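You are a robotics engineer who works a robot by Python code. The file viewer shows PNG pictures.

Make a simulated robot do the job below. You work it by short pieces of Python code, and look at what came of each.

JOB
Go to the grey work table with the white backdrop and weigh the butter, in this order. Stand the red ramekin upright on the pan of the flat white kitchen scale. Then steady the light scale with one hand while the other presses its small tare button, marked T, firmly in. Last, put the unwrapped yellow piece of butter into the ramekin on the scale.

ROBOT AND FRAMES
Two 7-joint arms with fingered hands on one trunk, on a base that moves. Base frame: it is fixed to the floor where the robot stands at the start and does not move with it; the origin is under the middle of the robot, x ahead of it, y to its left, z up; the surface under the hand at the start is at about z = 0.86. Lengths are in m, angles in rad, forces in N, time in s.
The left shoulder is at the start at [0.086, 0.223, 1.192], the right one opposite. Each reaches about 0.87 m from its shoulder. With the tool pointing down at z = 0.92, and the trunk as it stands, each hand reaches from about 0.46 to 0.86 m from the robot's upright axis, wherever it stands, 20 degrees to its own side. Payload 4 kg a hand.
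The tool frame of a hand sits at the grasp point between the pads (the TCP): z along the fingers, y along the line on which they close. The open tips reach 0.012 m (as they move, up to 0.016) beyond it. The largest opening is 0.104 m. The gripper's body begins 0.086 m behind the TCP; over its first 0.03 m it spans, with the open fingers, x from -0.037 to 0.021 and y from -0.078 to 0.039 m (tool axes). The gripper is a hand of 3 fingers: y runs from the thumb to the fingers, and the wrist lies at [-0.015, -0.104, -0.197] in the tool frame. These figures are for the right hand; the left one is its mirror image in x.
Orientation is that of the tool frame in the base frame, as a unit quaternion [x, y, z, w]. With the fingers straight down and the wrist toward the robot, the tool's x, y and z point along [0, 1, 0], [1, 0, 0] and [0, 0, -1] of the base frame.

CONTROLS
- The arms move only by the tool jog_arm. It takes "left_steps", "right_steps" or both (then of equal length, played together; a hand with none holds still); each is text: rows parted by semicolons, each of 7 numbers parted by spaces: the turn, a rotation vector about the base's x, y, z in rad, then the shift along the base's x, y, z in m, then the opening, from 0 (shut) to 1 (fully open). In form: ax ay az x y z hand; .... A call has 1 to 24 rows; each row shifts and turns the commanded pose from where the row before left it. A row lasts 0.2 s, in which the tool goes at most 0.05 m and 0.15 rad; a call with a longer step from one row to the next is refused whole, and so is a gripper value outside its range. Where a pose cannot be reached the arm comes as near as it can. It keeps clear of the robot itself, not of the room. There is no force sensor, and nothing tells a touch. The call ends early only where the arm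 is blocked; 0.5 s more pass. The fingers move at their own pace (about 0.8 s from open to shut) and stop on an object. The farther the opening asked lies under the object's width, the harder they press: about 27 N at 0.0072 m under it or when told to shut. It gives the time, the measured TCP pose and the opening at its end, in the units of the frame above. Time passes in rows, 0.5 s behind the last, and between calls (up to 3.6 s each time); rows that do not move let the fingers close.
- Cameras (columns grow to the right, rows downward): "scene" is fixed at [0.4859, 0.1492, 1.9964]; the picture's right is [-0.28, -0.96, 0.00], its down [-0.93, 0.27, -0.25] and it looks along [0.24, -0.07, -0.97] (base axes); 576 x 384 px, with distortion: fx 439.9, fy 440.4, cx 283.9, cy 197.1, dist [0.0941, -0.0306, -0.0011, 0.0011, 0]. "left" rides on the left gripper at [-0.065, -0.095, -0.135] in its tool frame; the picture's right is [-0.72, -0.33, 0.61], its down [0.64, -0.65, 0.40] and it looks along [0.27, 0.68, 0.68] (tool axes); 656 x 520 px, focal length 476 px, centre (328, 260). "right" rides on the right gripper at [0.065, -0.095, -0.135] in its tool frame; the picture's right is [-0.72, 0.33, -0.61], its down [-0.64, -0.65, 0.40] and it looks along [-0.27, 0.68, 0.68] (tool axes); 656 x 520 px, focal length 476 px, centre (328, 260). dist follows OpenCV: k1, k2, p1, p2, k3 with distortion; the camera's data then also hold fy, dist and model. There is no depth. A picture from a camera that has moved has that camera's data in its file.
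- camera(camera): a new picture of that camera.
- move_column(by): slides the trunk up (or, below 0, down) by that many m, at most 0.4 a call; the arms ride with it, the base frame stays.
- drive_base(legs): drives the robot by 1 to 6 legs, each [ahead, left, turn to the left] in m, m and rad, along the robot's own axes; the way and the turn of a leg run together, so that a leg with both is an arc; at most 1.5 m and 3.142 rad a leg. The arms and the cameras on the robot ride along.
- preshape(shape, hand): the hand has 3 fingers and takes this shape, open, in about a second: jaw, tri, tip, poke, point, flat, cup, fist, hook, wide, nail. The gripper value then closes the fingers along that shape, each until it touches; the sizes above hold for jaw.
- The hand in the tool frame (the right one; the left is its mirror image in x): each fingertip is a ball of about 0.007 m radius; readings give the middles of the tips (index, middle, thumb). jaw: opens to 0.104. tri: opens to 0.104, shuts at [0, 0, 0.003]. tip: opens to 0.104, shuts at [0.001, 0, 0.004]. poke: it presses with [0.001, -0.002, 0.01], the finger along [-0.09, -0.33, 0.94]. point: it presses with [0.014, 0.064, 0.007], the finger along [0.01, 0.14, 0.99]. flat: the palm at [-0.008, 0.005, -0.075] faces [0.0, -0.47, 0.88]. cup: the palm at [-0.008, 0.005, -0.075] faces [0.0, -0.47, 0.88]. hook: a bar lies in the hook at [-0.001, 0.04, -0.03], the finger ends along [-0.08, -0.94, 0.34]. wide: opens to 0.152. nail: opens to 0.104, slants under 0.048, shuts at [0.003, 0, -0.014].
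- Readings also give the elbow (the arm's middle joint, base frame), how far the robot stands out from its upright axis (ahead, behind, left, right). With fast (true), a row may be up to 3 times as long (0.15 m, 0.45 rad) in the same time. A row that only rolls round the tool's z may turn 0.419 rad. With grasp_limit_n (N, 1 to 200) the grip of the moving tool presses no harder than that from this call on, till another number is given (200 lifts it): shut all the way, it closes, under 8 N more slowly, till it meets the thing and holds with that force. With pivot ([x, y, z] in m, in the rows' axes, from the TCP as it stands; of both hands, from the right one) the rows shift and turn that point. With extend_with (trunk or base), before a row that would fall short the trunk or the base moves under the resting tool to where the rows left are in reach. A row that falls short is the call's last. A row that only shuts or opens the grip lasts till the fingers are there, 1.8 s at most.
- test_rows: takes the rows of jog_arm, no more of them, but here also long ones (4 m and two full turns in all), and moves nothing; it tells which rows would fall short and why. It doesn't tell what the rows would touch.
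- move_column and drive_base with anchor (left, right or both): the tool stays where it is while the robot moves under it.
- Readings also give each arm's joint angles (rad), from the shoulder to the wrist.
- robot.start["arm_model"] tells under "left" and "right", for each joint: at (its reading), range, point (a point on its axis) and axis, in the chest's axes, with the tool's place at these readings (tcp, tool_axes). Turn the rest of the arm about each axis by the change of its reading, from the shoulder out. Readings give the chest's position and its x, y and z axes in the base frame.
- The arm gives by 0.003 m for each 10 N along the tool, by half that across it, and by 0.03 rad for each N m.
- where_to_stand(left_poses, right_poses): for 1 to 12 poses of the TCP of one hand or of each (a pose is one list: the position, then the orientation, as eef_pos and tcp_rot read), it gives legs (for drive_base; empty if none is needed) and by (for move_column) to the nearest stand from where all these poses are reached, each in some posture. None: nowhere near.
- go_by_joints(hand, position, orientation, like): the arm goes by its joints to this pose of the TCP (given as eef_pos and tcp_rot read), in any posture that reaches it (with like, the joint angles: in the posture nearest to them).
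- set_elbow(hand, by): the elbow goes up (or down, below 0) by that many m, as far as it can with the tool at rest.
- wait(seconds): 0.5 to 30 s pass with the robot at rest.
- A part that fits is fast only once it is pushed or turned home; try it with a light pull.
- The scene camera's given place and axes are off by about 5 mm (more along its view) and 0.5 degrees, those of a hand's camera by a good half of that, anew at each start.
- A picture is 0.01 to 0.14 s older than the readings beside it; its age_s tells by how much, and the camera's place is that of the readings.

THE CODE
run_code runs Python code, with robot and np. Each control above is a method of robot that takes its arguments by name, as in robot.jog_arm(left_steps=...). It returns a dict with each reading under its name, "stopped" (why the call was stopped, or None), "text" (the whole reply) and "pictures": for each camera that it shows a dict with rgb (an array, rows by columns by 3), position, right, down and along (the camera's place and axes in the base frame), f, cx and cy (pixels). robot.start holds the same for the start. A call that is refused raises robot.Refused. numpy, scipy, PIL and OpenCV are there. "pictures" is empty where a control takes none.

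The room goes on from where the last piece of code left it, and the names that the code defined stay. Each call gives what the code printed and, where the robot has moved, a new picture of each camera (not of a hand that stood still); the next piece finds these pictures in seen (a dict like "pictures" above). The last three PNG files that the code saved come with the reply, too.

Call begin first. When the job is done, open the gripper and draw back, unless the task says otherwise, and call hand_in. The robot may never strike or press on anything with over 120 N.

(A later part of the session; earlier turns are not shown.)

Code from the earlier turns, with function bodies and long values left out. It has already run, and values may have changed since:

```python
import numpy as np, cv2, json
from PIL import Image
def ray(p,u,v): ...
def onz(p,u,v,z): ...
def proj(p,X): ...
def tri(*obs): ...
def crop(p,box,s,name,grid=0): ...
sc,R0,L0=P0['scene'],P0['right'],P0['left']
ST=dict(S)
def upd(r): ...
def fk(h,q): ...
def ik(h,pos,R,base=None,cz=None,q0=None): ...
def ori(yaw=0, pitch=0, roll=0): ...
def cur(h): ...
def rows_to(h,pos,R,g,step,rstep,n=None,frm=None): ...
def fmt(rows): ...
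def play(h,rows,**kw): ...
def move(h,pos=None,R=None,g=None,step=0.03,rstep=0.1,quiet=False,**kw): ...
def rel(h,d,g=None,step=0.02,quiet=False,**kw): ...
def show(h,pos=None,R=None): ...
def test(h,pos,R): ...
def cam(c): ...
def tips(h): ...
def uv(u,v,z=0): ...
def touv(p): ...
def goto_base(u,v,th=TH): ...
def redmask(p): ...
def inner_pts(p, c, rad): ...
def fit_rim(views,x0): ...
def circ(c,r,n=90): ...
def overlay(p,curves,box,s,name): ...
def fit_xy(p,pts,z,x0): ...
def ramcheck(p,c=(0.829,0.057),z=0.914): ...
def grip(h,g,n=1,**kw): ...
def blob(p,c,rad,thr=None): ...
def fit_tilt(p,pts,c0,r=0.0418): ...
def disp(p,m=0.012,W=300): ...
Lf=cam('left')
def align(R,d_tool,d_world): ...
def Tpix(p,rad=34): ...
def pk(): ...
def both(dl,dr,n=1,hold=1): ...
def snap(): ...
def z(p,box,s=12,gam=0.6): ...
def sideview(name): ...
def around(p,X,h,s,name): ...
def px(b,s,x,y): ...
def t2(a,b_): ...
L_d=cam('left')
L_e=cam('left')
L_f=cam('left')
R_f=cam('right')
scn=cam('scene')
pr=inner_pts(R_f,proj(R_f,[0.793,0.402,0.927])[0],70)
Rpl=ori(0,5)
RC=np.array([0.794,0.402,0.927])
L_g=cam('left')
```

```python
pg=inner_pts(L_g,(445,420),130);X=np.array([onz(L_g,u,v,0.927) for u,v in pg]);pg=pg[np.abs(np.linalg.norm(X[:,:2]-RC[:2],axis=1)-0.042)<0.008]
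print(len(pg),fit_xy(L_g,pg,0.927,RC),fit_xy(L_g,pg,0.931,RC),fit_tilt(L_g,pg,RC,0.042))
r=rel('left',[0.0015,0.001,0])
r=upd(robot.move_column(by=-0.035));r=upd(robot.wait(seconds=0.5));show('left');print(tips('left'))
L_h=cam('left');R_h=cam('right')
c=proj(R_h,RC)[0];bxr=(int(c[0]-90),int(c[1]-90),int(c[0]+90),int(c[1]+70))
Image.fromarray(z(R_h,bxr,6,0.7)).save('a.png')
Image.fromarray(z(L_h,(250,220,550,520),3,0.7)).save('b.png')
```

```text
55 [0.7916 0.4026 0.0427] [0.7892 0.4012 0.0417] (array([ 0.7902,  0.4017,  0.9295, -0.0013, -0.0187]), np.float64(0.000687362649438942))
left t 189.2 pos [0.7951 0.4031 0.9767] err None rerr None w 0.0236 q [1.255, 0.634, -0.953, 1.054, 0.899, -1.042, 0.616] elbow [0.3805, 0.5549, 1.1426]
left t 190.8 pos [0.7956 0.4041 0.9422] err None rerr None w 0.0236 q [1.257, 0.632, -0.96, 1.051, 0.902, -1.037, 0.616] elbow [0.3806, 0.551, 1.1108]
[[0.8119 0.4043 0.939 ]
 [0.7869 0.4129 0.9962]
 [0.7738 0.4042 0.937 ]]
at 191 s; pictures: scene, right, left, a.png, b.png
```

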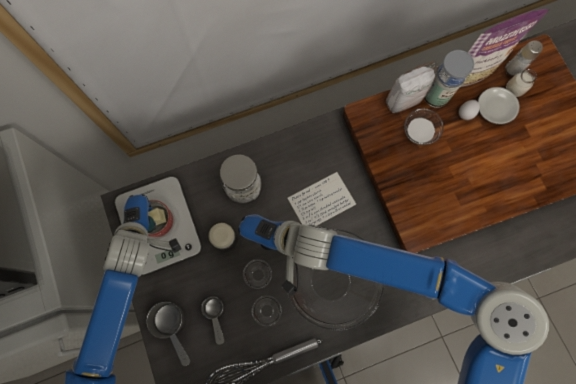

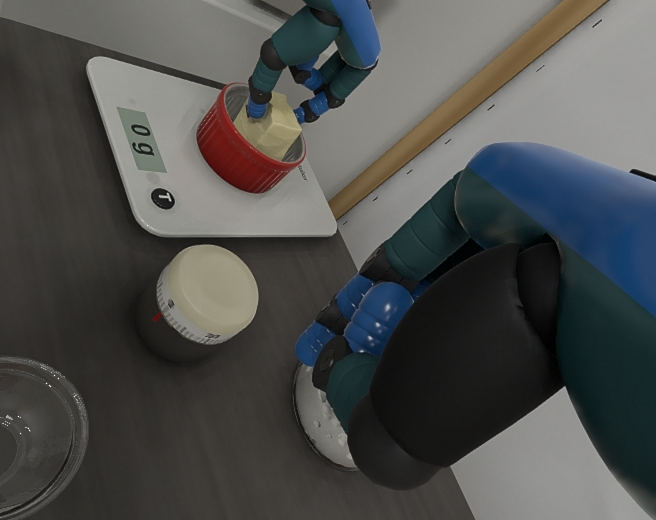

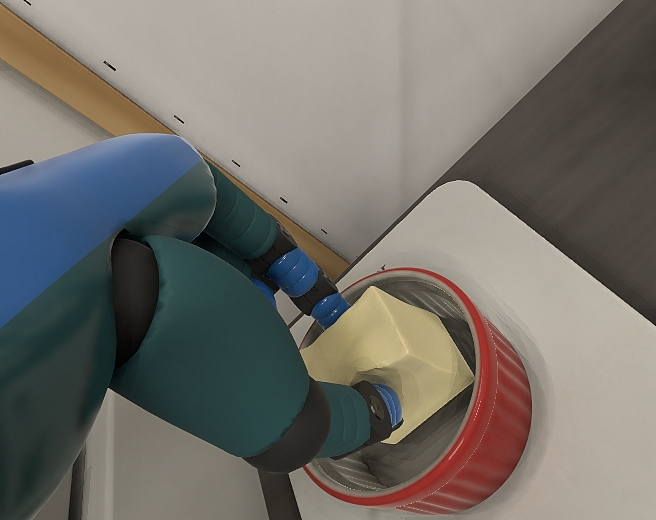

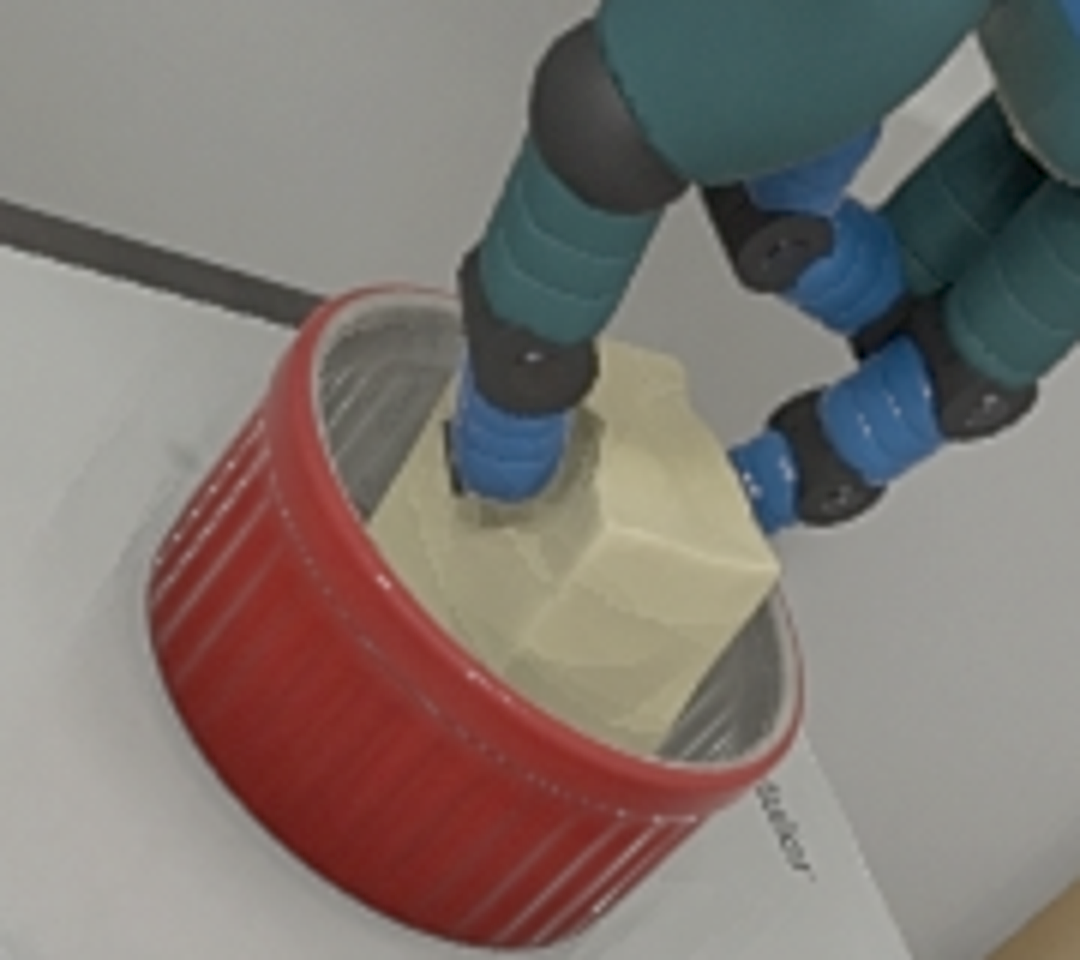

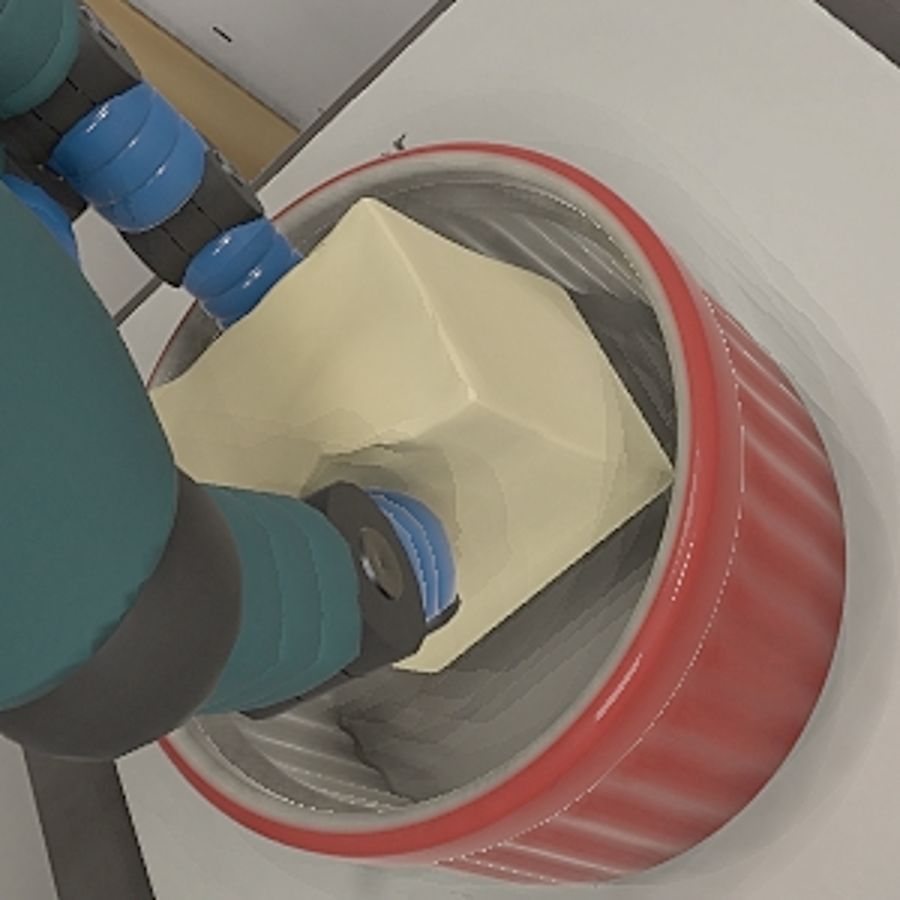

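```python
def rimpts(p,rad,z0=0.929,tol=0.006):
    q=inner_pts(p,proj(p,[RC[0],RC[1],z0])[0],rad);X=np.array([onz(p,u,v,z0) for u,v in q]);c=fit_xy(p,q,z0,RC)
    return q[np.abs(np.linalg.norm(X[:,:2]-c[:2],axis=1)-c[2])<0.002]
qL=rimpts(L_h,150);qR=rimpts(R_h,70);print(len(qL),len(qR))
x,e=fit_rim([(L_h,qL),(R_h,qR)],[0.793,0.402,0.929,0.042]);print(x,e)
Th,e=tri((R_h,*px(bxr[:2],6,508,450)),(L_h,*px((250,220),3,388,560)));print('thumb',Th,e,'reading',tips('left')[2])
off=Th-tips('left')[2];print('rim in reading frame',x[:3]-off,'TCP',cur('left')[0])
for n,a,b_ in (('TFR',(607,525),(472,397)),('TBR',(780,568),(368,197))):
    X,e=tri((R_h,*px(bxr[:2],6,*a)),(L_h,*px((250,220),3,*b_)));print(n,X-x[:3],e)
```

```text
26 39
[0.7972 0.4031 0.9287 0.0391] 0.0024396695540128805
thumb [0.7692 0.3959 0.946 ] [0.0017 0.0017] reading [0.7738 0.4042 0.937 ]
rim in reading frame [0.8018 0.4113 0.9197] TCP [0.7956 0.4041 0.9422]
TFR [-0.024  -0.0259  0.0251] [0.0014 0.0014]
TBR [ 0.0049 -0.0263  0.0271] [0.0016 0.0016]
at 191 s; pictures: none, as the robot has not moved
```

```python
qL=np.array([px((250,220),3,*a) for a in [(470,152),(560,178),(640,255),(683,340),(692,430),(680,530),(645,630),(590,715),(520,778),(440,818),(360,832),(280,822),(210,785),(330,183),(400,158)]])
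qR=np.array([px(bxr[:2],6,*a) for a in [(400,292),(350,303),(318,345),(310,400),(325,475),(370,550),(430,620),(500,678),(580,730),(660,760),(720,770),(775,745),(798,700),(797,640)]])
x,e=fit_rim([(L_h,qL),(R_h,qR)],[0.793,0.402,0.929,0.042]);print(x,e)
print('left only',fit_tilt(L_h,qL,RC,0.042))
print('rim in reading frame',x[:3]-off,'TCP',cur('left')[0])
for n,a,b_ in (('TFR',(607,525),(472,397)),('TBR',(780,568),(368,197))):
    X,e=tri((R_h,*px(bxr[:2],6,*a)),(L_h,*px((250,220),3,*b_)));print(n,X-x[:3],e)
overlay(R_h,[circ(x[:3],x[3])],bxr,6,'a.png')
```

```text
[0.7885 0.3986 0.9349 0.041 ] 0.0013083893038770538
left only (array([ 0.7908,  0.4014,  0.9305, -0.0188, -0.0167]), np.float64(0.00014107175051615055))
rim in reading frame [0.7931 0.4069 0.9259] TCP [0.7956 0.4041 0.9422]
TFR [-0.0153 -0.0215  0.0189] [0.0014 0.0014]
TBR [ 0.0136 -0.0218  0.0209] [0.0016 0.0016]
at 191 s; pictures: a.png
```

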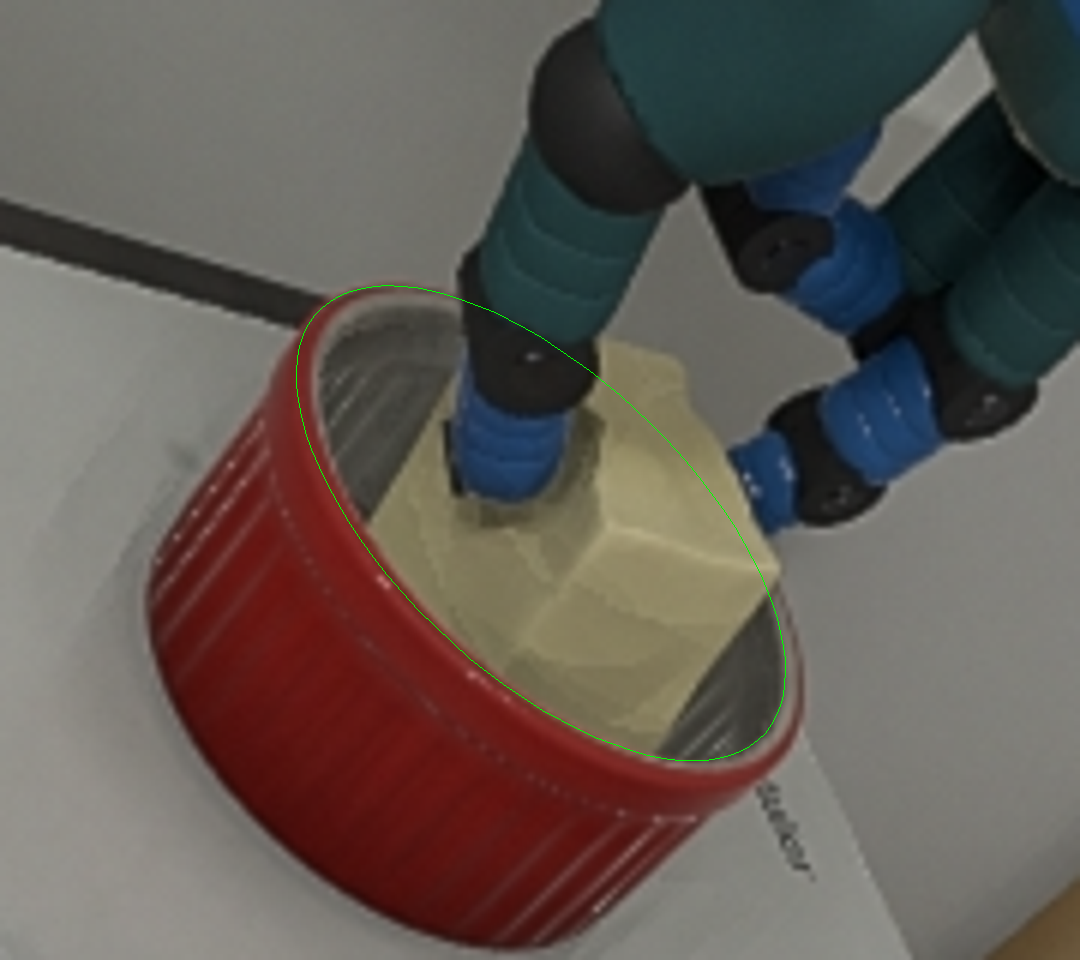

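```python
ims=[]
r=rel('left',[-0.003,0.001,0])
r=rel('left',[0,0,-0.014],step=0.004);r=upd(robot.wait(seconds=0.5));ims.append(disp(cam('right')))
for i in range(2):
    r=rel('left',[0,0,-0.0025]);r=upd(robot.wait(seconds=0.5));ims.append(disp(cam('right')))
L_i=cam('left');R_i=cam('right')
Image.fromarray(np.hstack(ims)).save('c.png')
Image.fromarray(z(R_i,bxr,5,0.7)).save('a.png')
```

```text
left t 191.4 pos [0.7927 0.4031 0.9412] err None rerr None w 0.0236 q [1.25, 0.642, -0.958, 1.073, 0.899, -1.042, 0.627] elbow [0.3784, 0.5572, 1.1073]
left t 192.6 pos [0.7919 0.4047 0.9279] err None rerr None w 0.0236 q [1.23, 0.634, -0.962, 1.065, 0.883, -1.019, 0.632] elbow [0.3763, 0.5579, 1.1012]
left t 193.7 pos [0.7915 0.4028 0.9263] err None rerr None w 0.0236 q [1.227, 0.632, -0.963, 1.066, 0.88, -1.018, 0.635] elbow [0.3787, 0.5564, 1.1023]
left t 194.6 pos [0.792  0.4023 0.9255] err None rerr None w 0.0236 q [1.227, 0.63, -0.963, 1.063, 0.88, -1.016, 0.634] elbow [0.3793, 0.5532, 1.099]
at 195 s; pictures: scene, left, c.png, a.png
```

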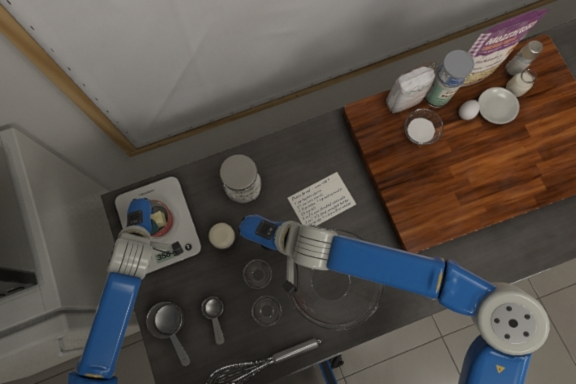

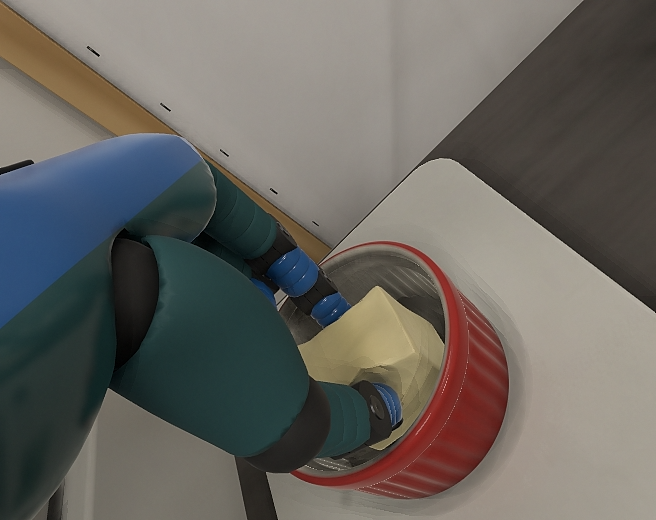

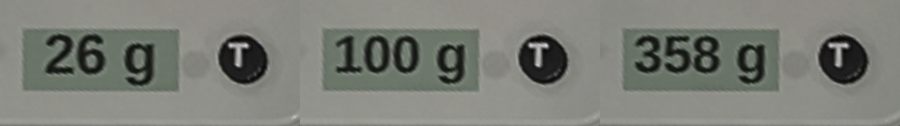

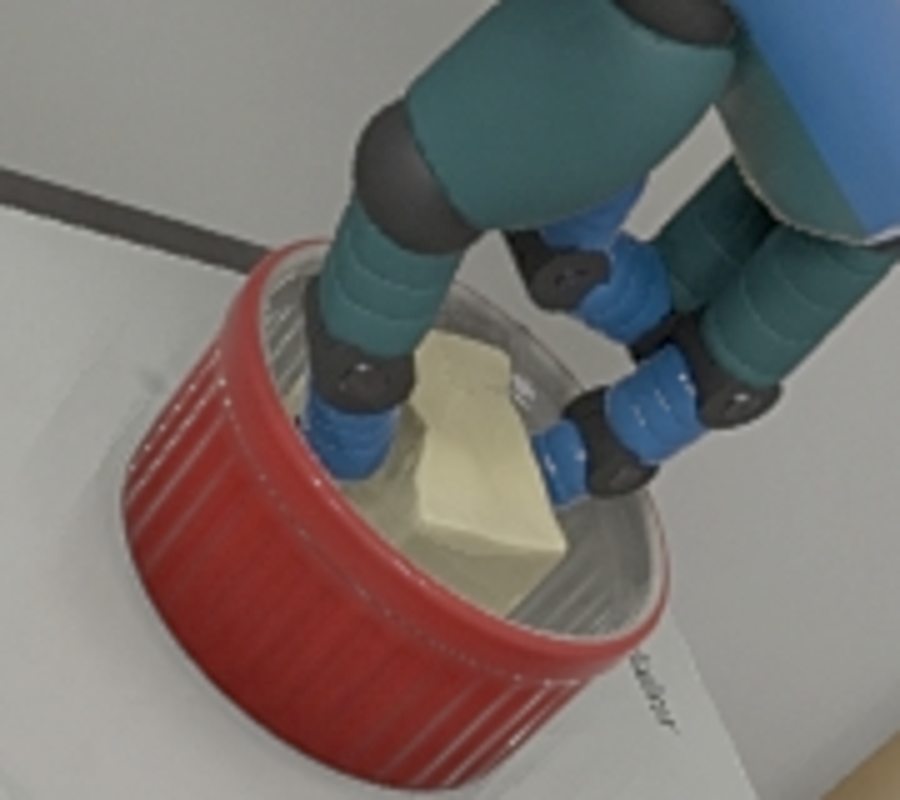

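```python
ims=[]
r=rel('left',[0,0,0.0025]);ims.append(disp(cam('right')))
r=grip('left',0.30);ims.append(disp(cam('right')))
r=grip('left',0.39,n=2);R_j=cam('right');ims.append(disp(R_j))
Image.fromarray(np.hstack(ims)).save('c.png')
Image.fromarray(z(R_j,bxr,5,0.7)).save('a.png')
Image.fromarray(z(cam('left'),(250,220,550,520),3,0.7)).save('b.png')
```

```text
left t 195.5 pos [0.7919 0.4023 0.9256] err None rerr None w 0.0234 q [1.227, 0.63, -0.963, 1.061, 0.88, -1.018, 0.632] elbow [0.3777, 0.5543, 1.0997]
left t 196.7 pos [0.7921 0.4025 0.9255] err None rerr None w 0.031 q [1.227, 0.63, -0.962, 1.063, 0.88, -1.018, 0.632] elbow [0.3766, 0.5545, 1.0991]
tips [[0.0, 0.0223, 0.0041], [0.0095, -0.0042, -0.0483], [-0.0001, -0.024, 0.0029]]
left t 197.8 pos [0.7924 0.4026 0.9257] err None rerr None w 0.0397 q [1.227, 0.63, -0.962, 1.061, 0.88, -1.018, 0.63] elbow [0.3747, 0.5557, 1.1009]
tips [[-0.0003, 0.0273, 0.0038], [0.0095, -0.0042, -0.0483], [0.0008, -0.0278, 0.0034]]
at 198 s; pictures: scene, left, c.png, a.png, b.png
```

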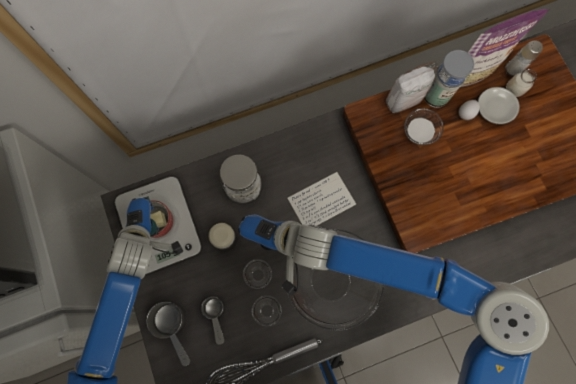

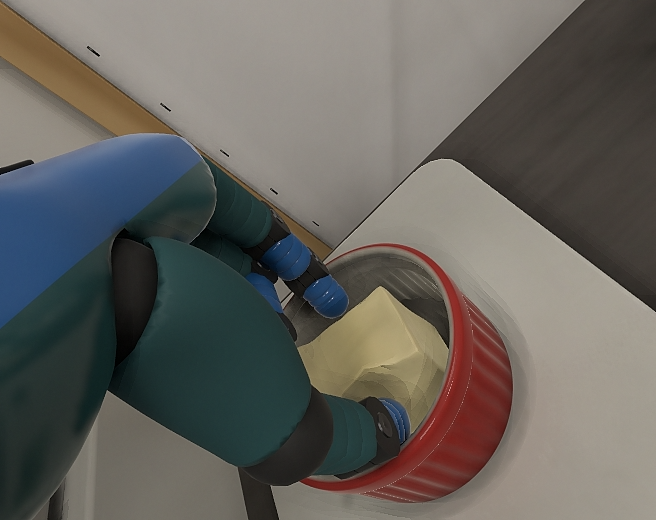

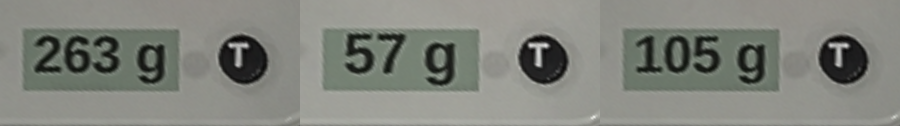

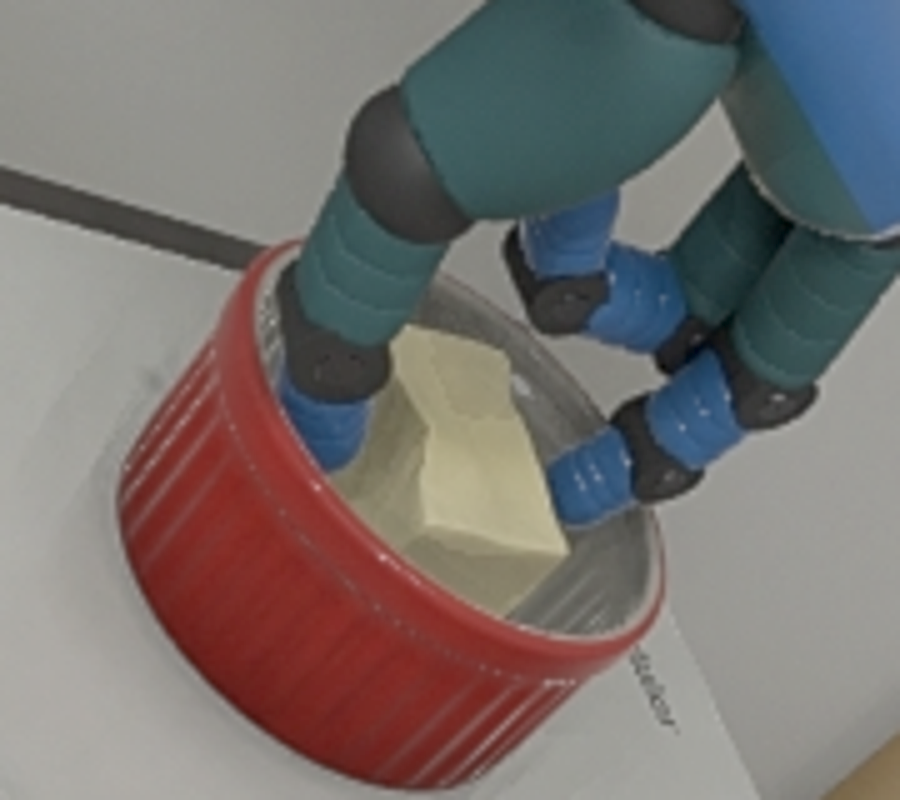

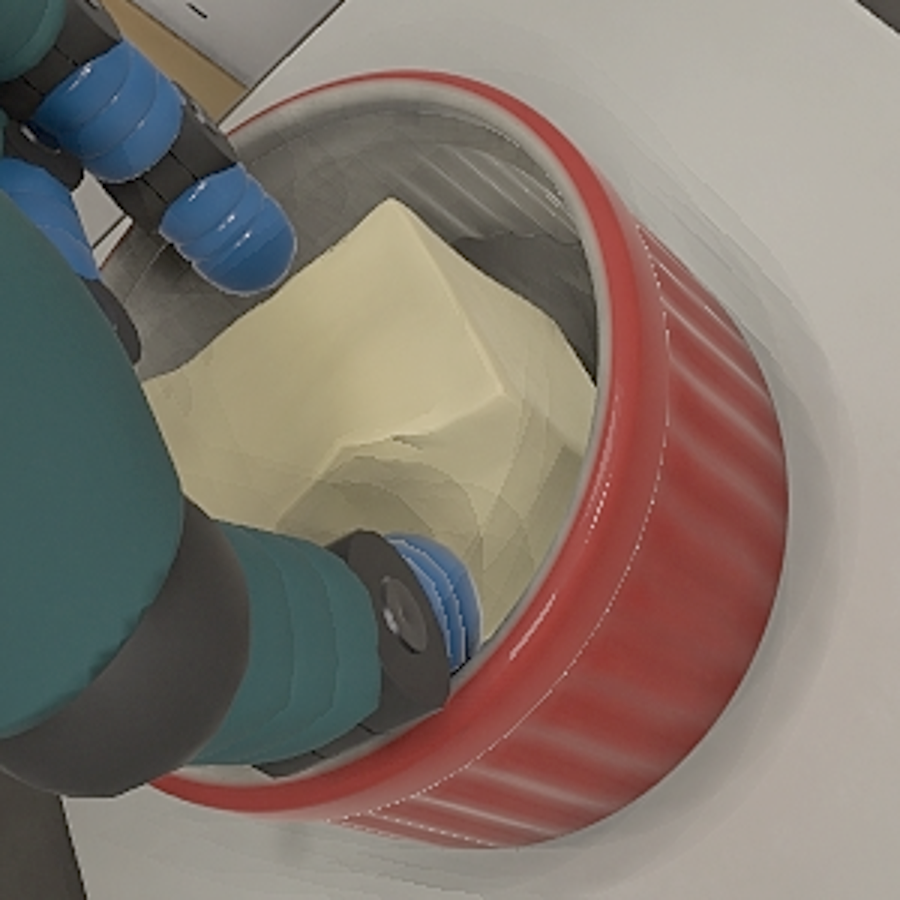

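```python
r=rel('left',[0.001,0,0.018],step=0.004)
r=upd(robot.move_column(by=0.07))
r=rel('left',[-0.12,-0.01,0.04],step=0.02)
r=upd(robot.wait(seconds=2))
L_k=cam('left');R_k=cam('right')
Image.fromarray(disp(R_k,W=600)).save('c.png')
```

```text
left t 199.2 pos [0.7943 0.4043 0.9423] err None rerr None w 0.0411 q [1.25, 0.637, -0.948, 1.063, 0.897, -1.045, 0.618] elbow [0.3788, 0.5542, 1.1122]
left t 202.6 pos [0.6742 0.3947 1.0516] err None rerr None w 0.0411 q [1.133, 0.913, -0.899, 1.717, 0.86, -1.297, 0.918] elbow [0.3298, 0.6366, 1.1862]
at 205 s; pictures: scene, right, left, c.png
```

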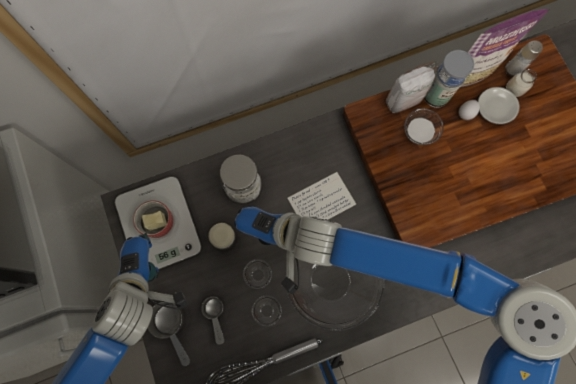

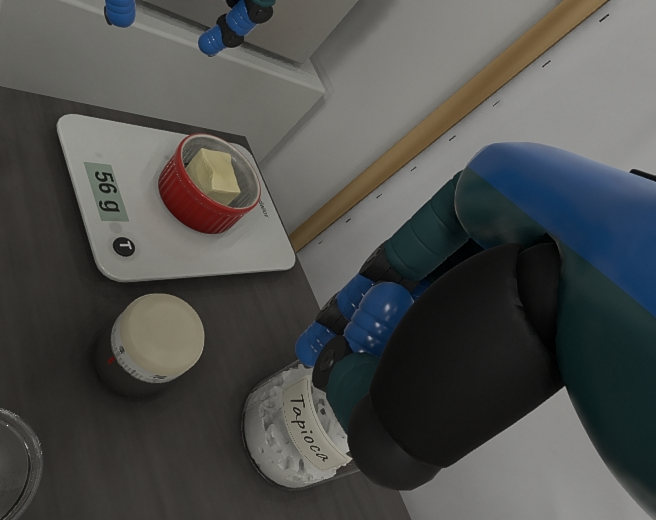

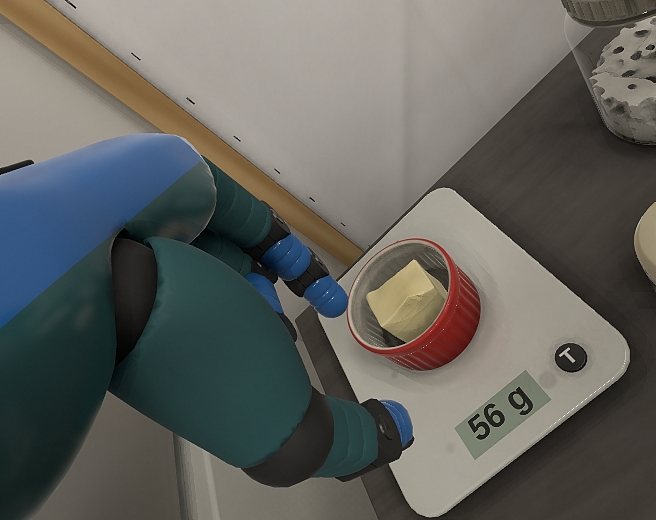

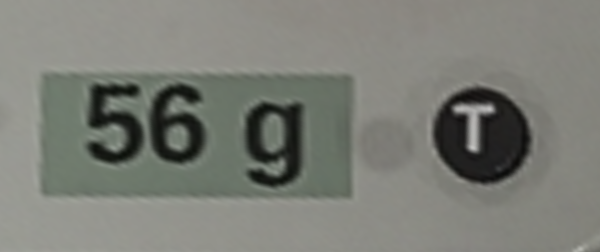

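```python
r=move('left',[0.55,0.40,1.12],ori(10,5),g=1.0,step=0.02,grasp_limit_n=200)
r=move('right',[0.56,0.03,1.14],ori(25,8),step=0.02,rstep=0.06)
r=upd(robot.preshape(shape='jaw',hand='left'))
r=upd(robot.preshape(shape='jaw',hand='right'))
r=upd(robot.wait(seconds=2));print(ST['left_grip_width'],ST['right_grip_width'])
scf=cam('scene')
a=cv2.cvtColor(sc['rgb'],cv2.COLOR_RGB2GRAY);b=cv2.cvtColor(scf['rgb'],cv2.COLOR_RGB2GRAY)
Image.fromarray(np.dstack([a,b,b])).resize((1728,1152),Image.BICUBIC).save('a.png')
```

```text
left t 206.6 pos [0.5488 0.4008 1.1219] err [-0.0012  0.0008  0.0019] rerr [-0.0018 -0.0009 -0.0018] w 0.1036 q [1.161, 1.11, -0.778, 2.189, 0.972, -1.658, 1.276] elbow [0.2953, 0.6767, 1.2247]
right t 209.9 pos [0.5599 0.0303 1.1393] err [-0.0001  0.0003 -0.0007] rerr [ 0.002   0.0024 -0.0019] w 0.0002 q [1.777, 1.648, -1.602, 2.239, 1.372, -0.803, 0.785] elbow [0.2445, -0.2844, 1.3547]
0.1011 0.1012
at 214 s; pictures: scene, right, left, a.png
```

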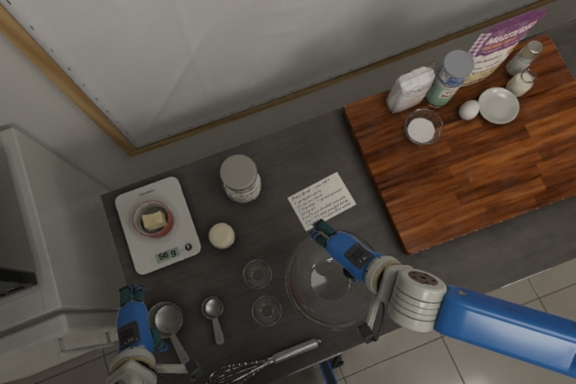

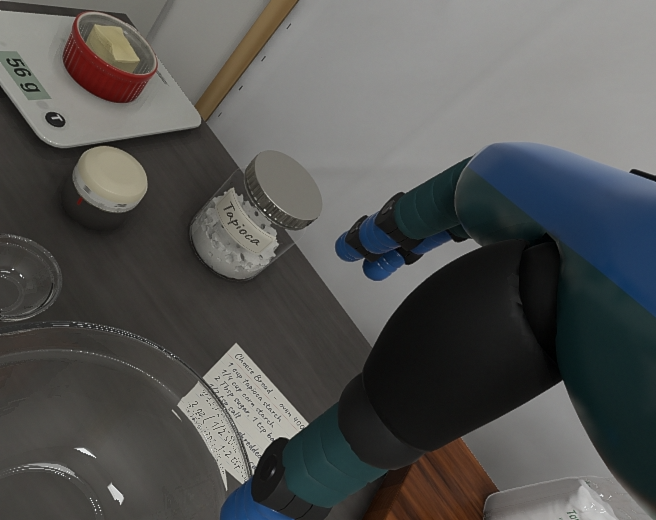

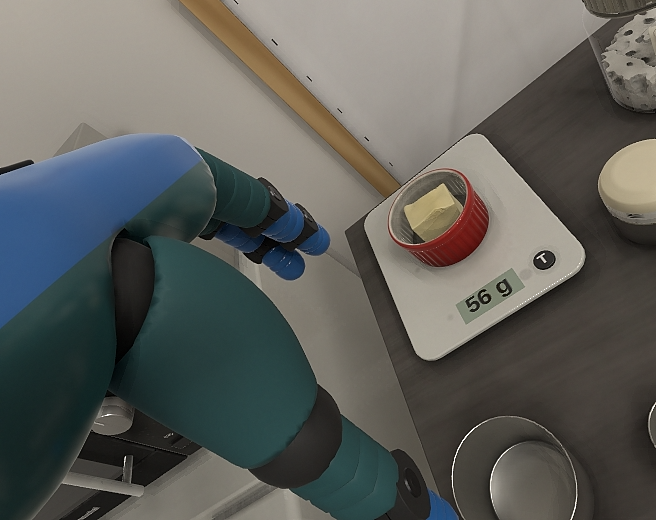

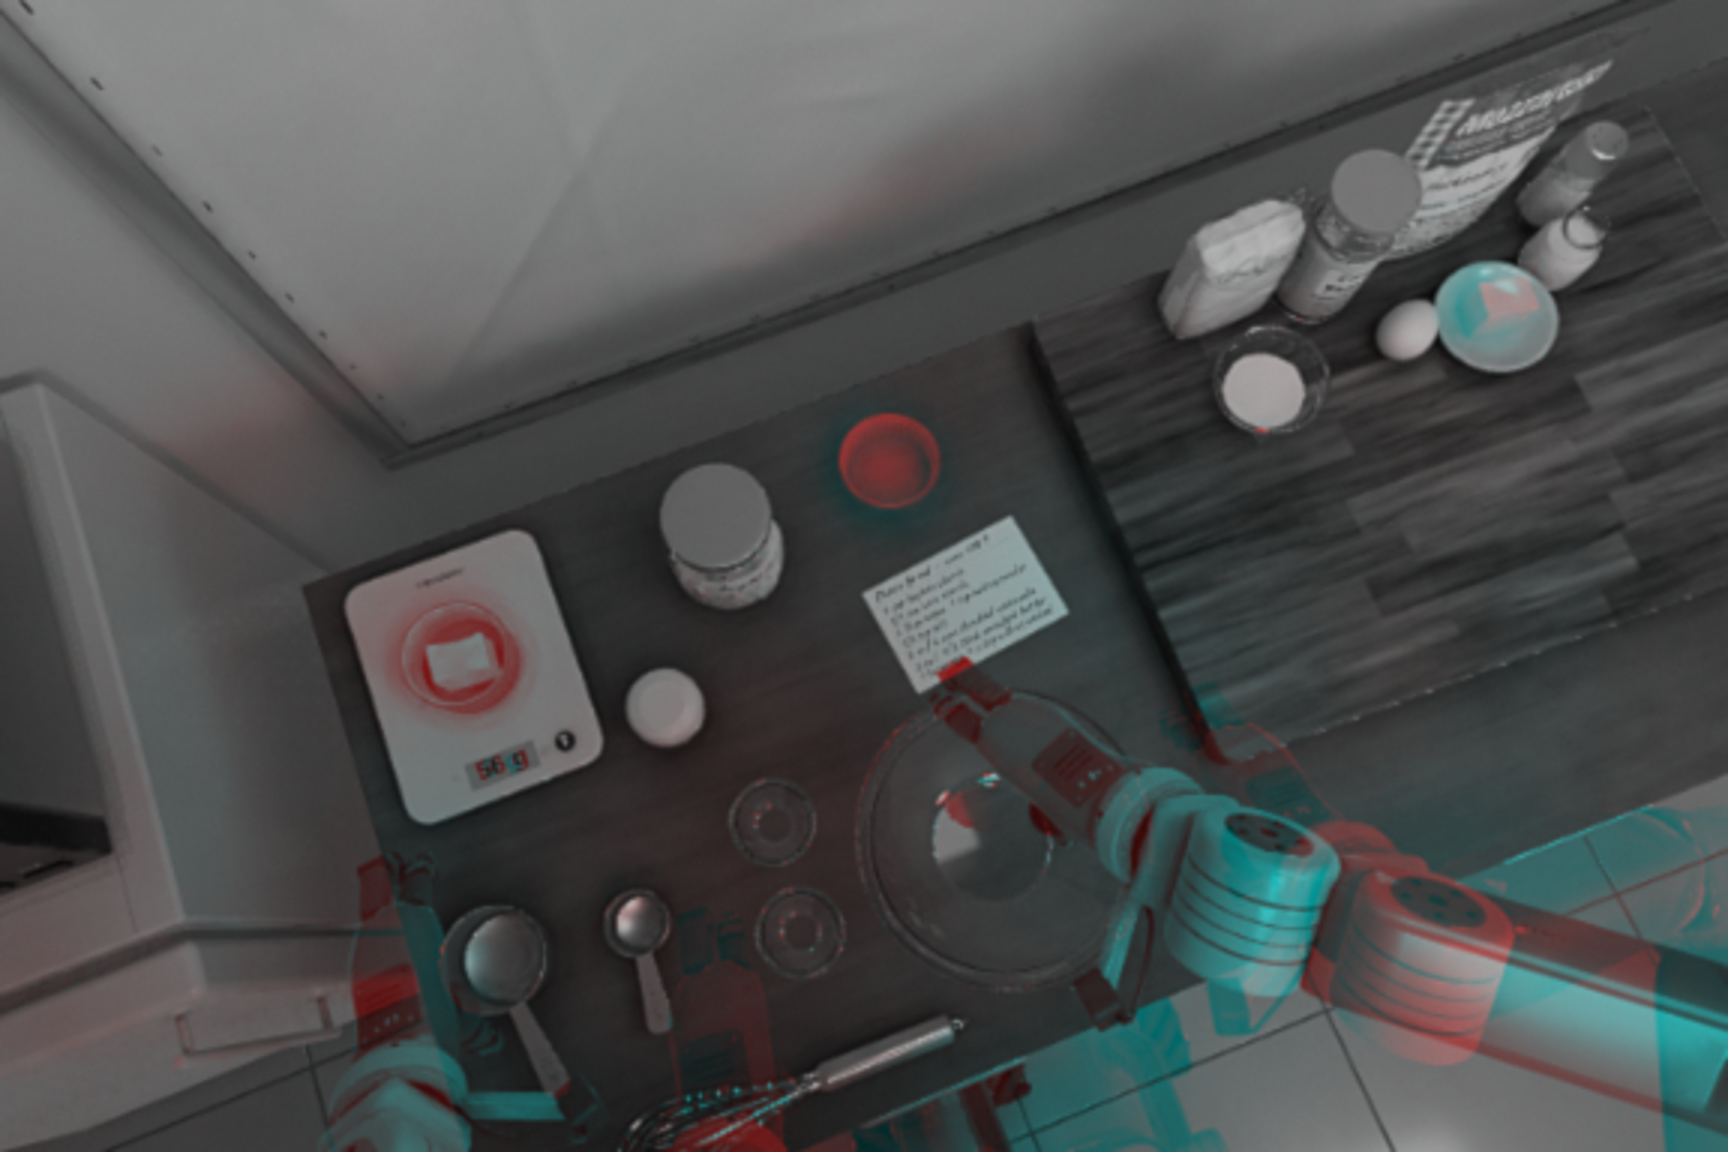

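Request:
hand_in()

```text
Handed in.
```

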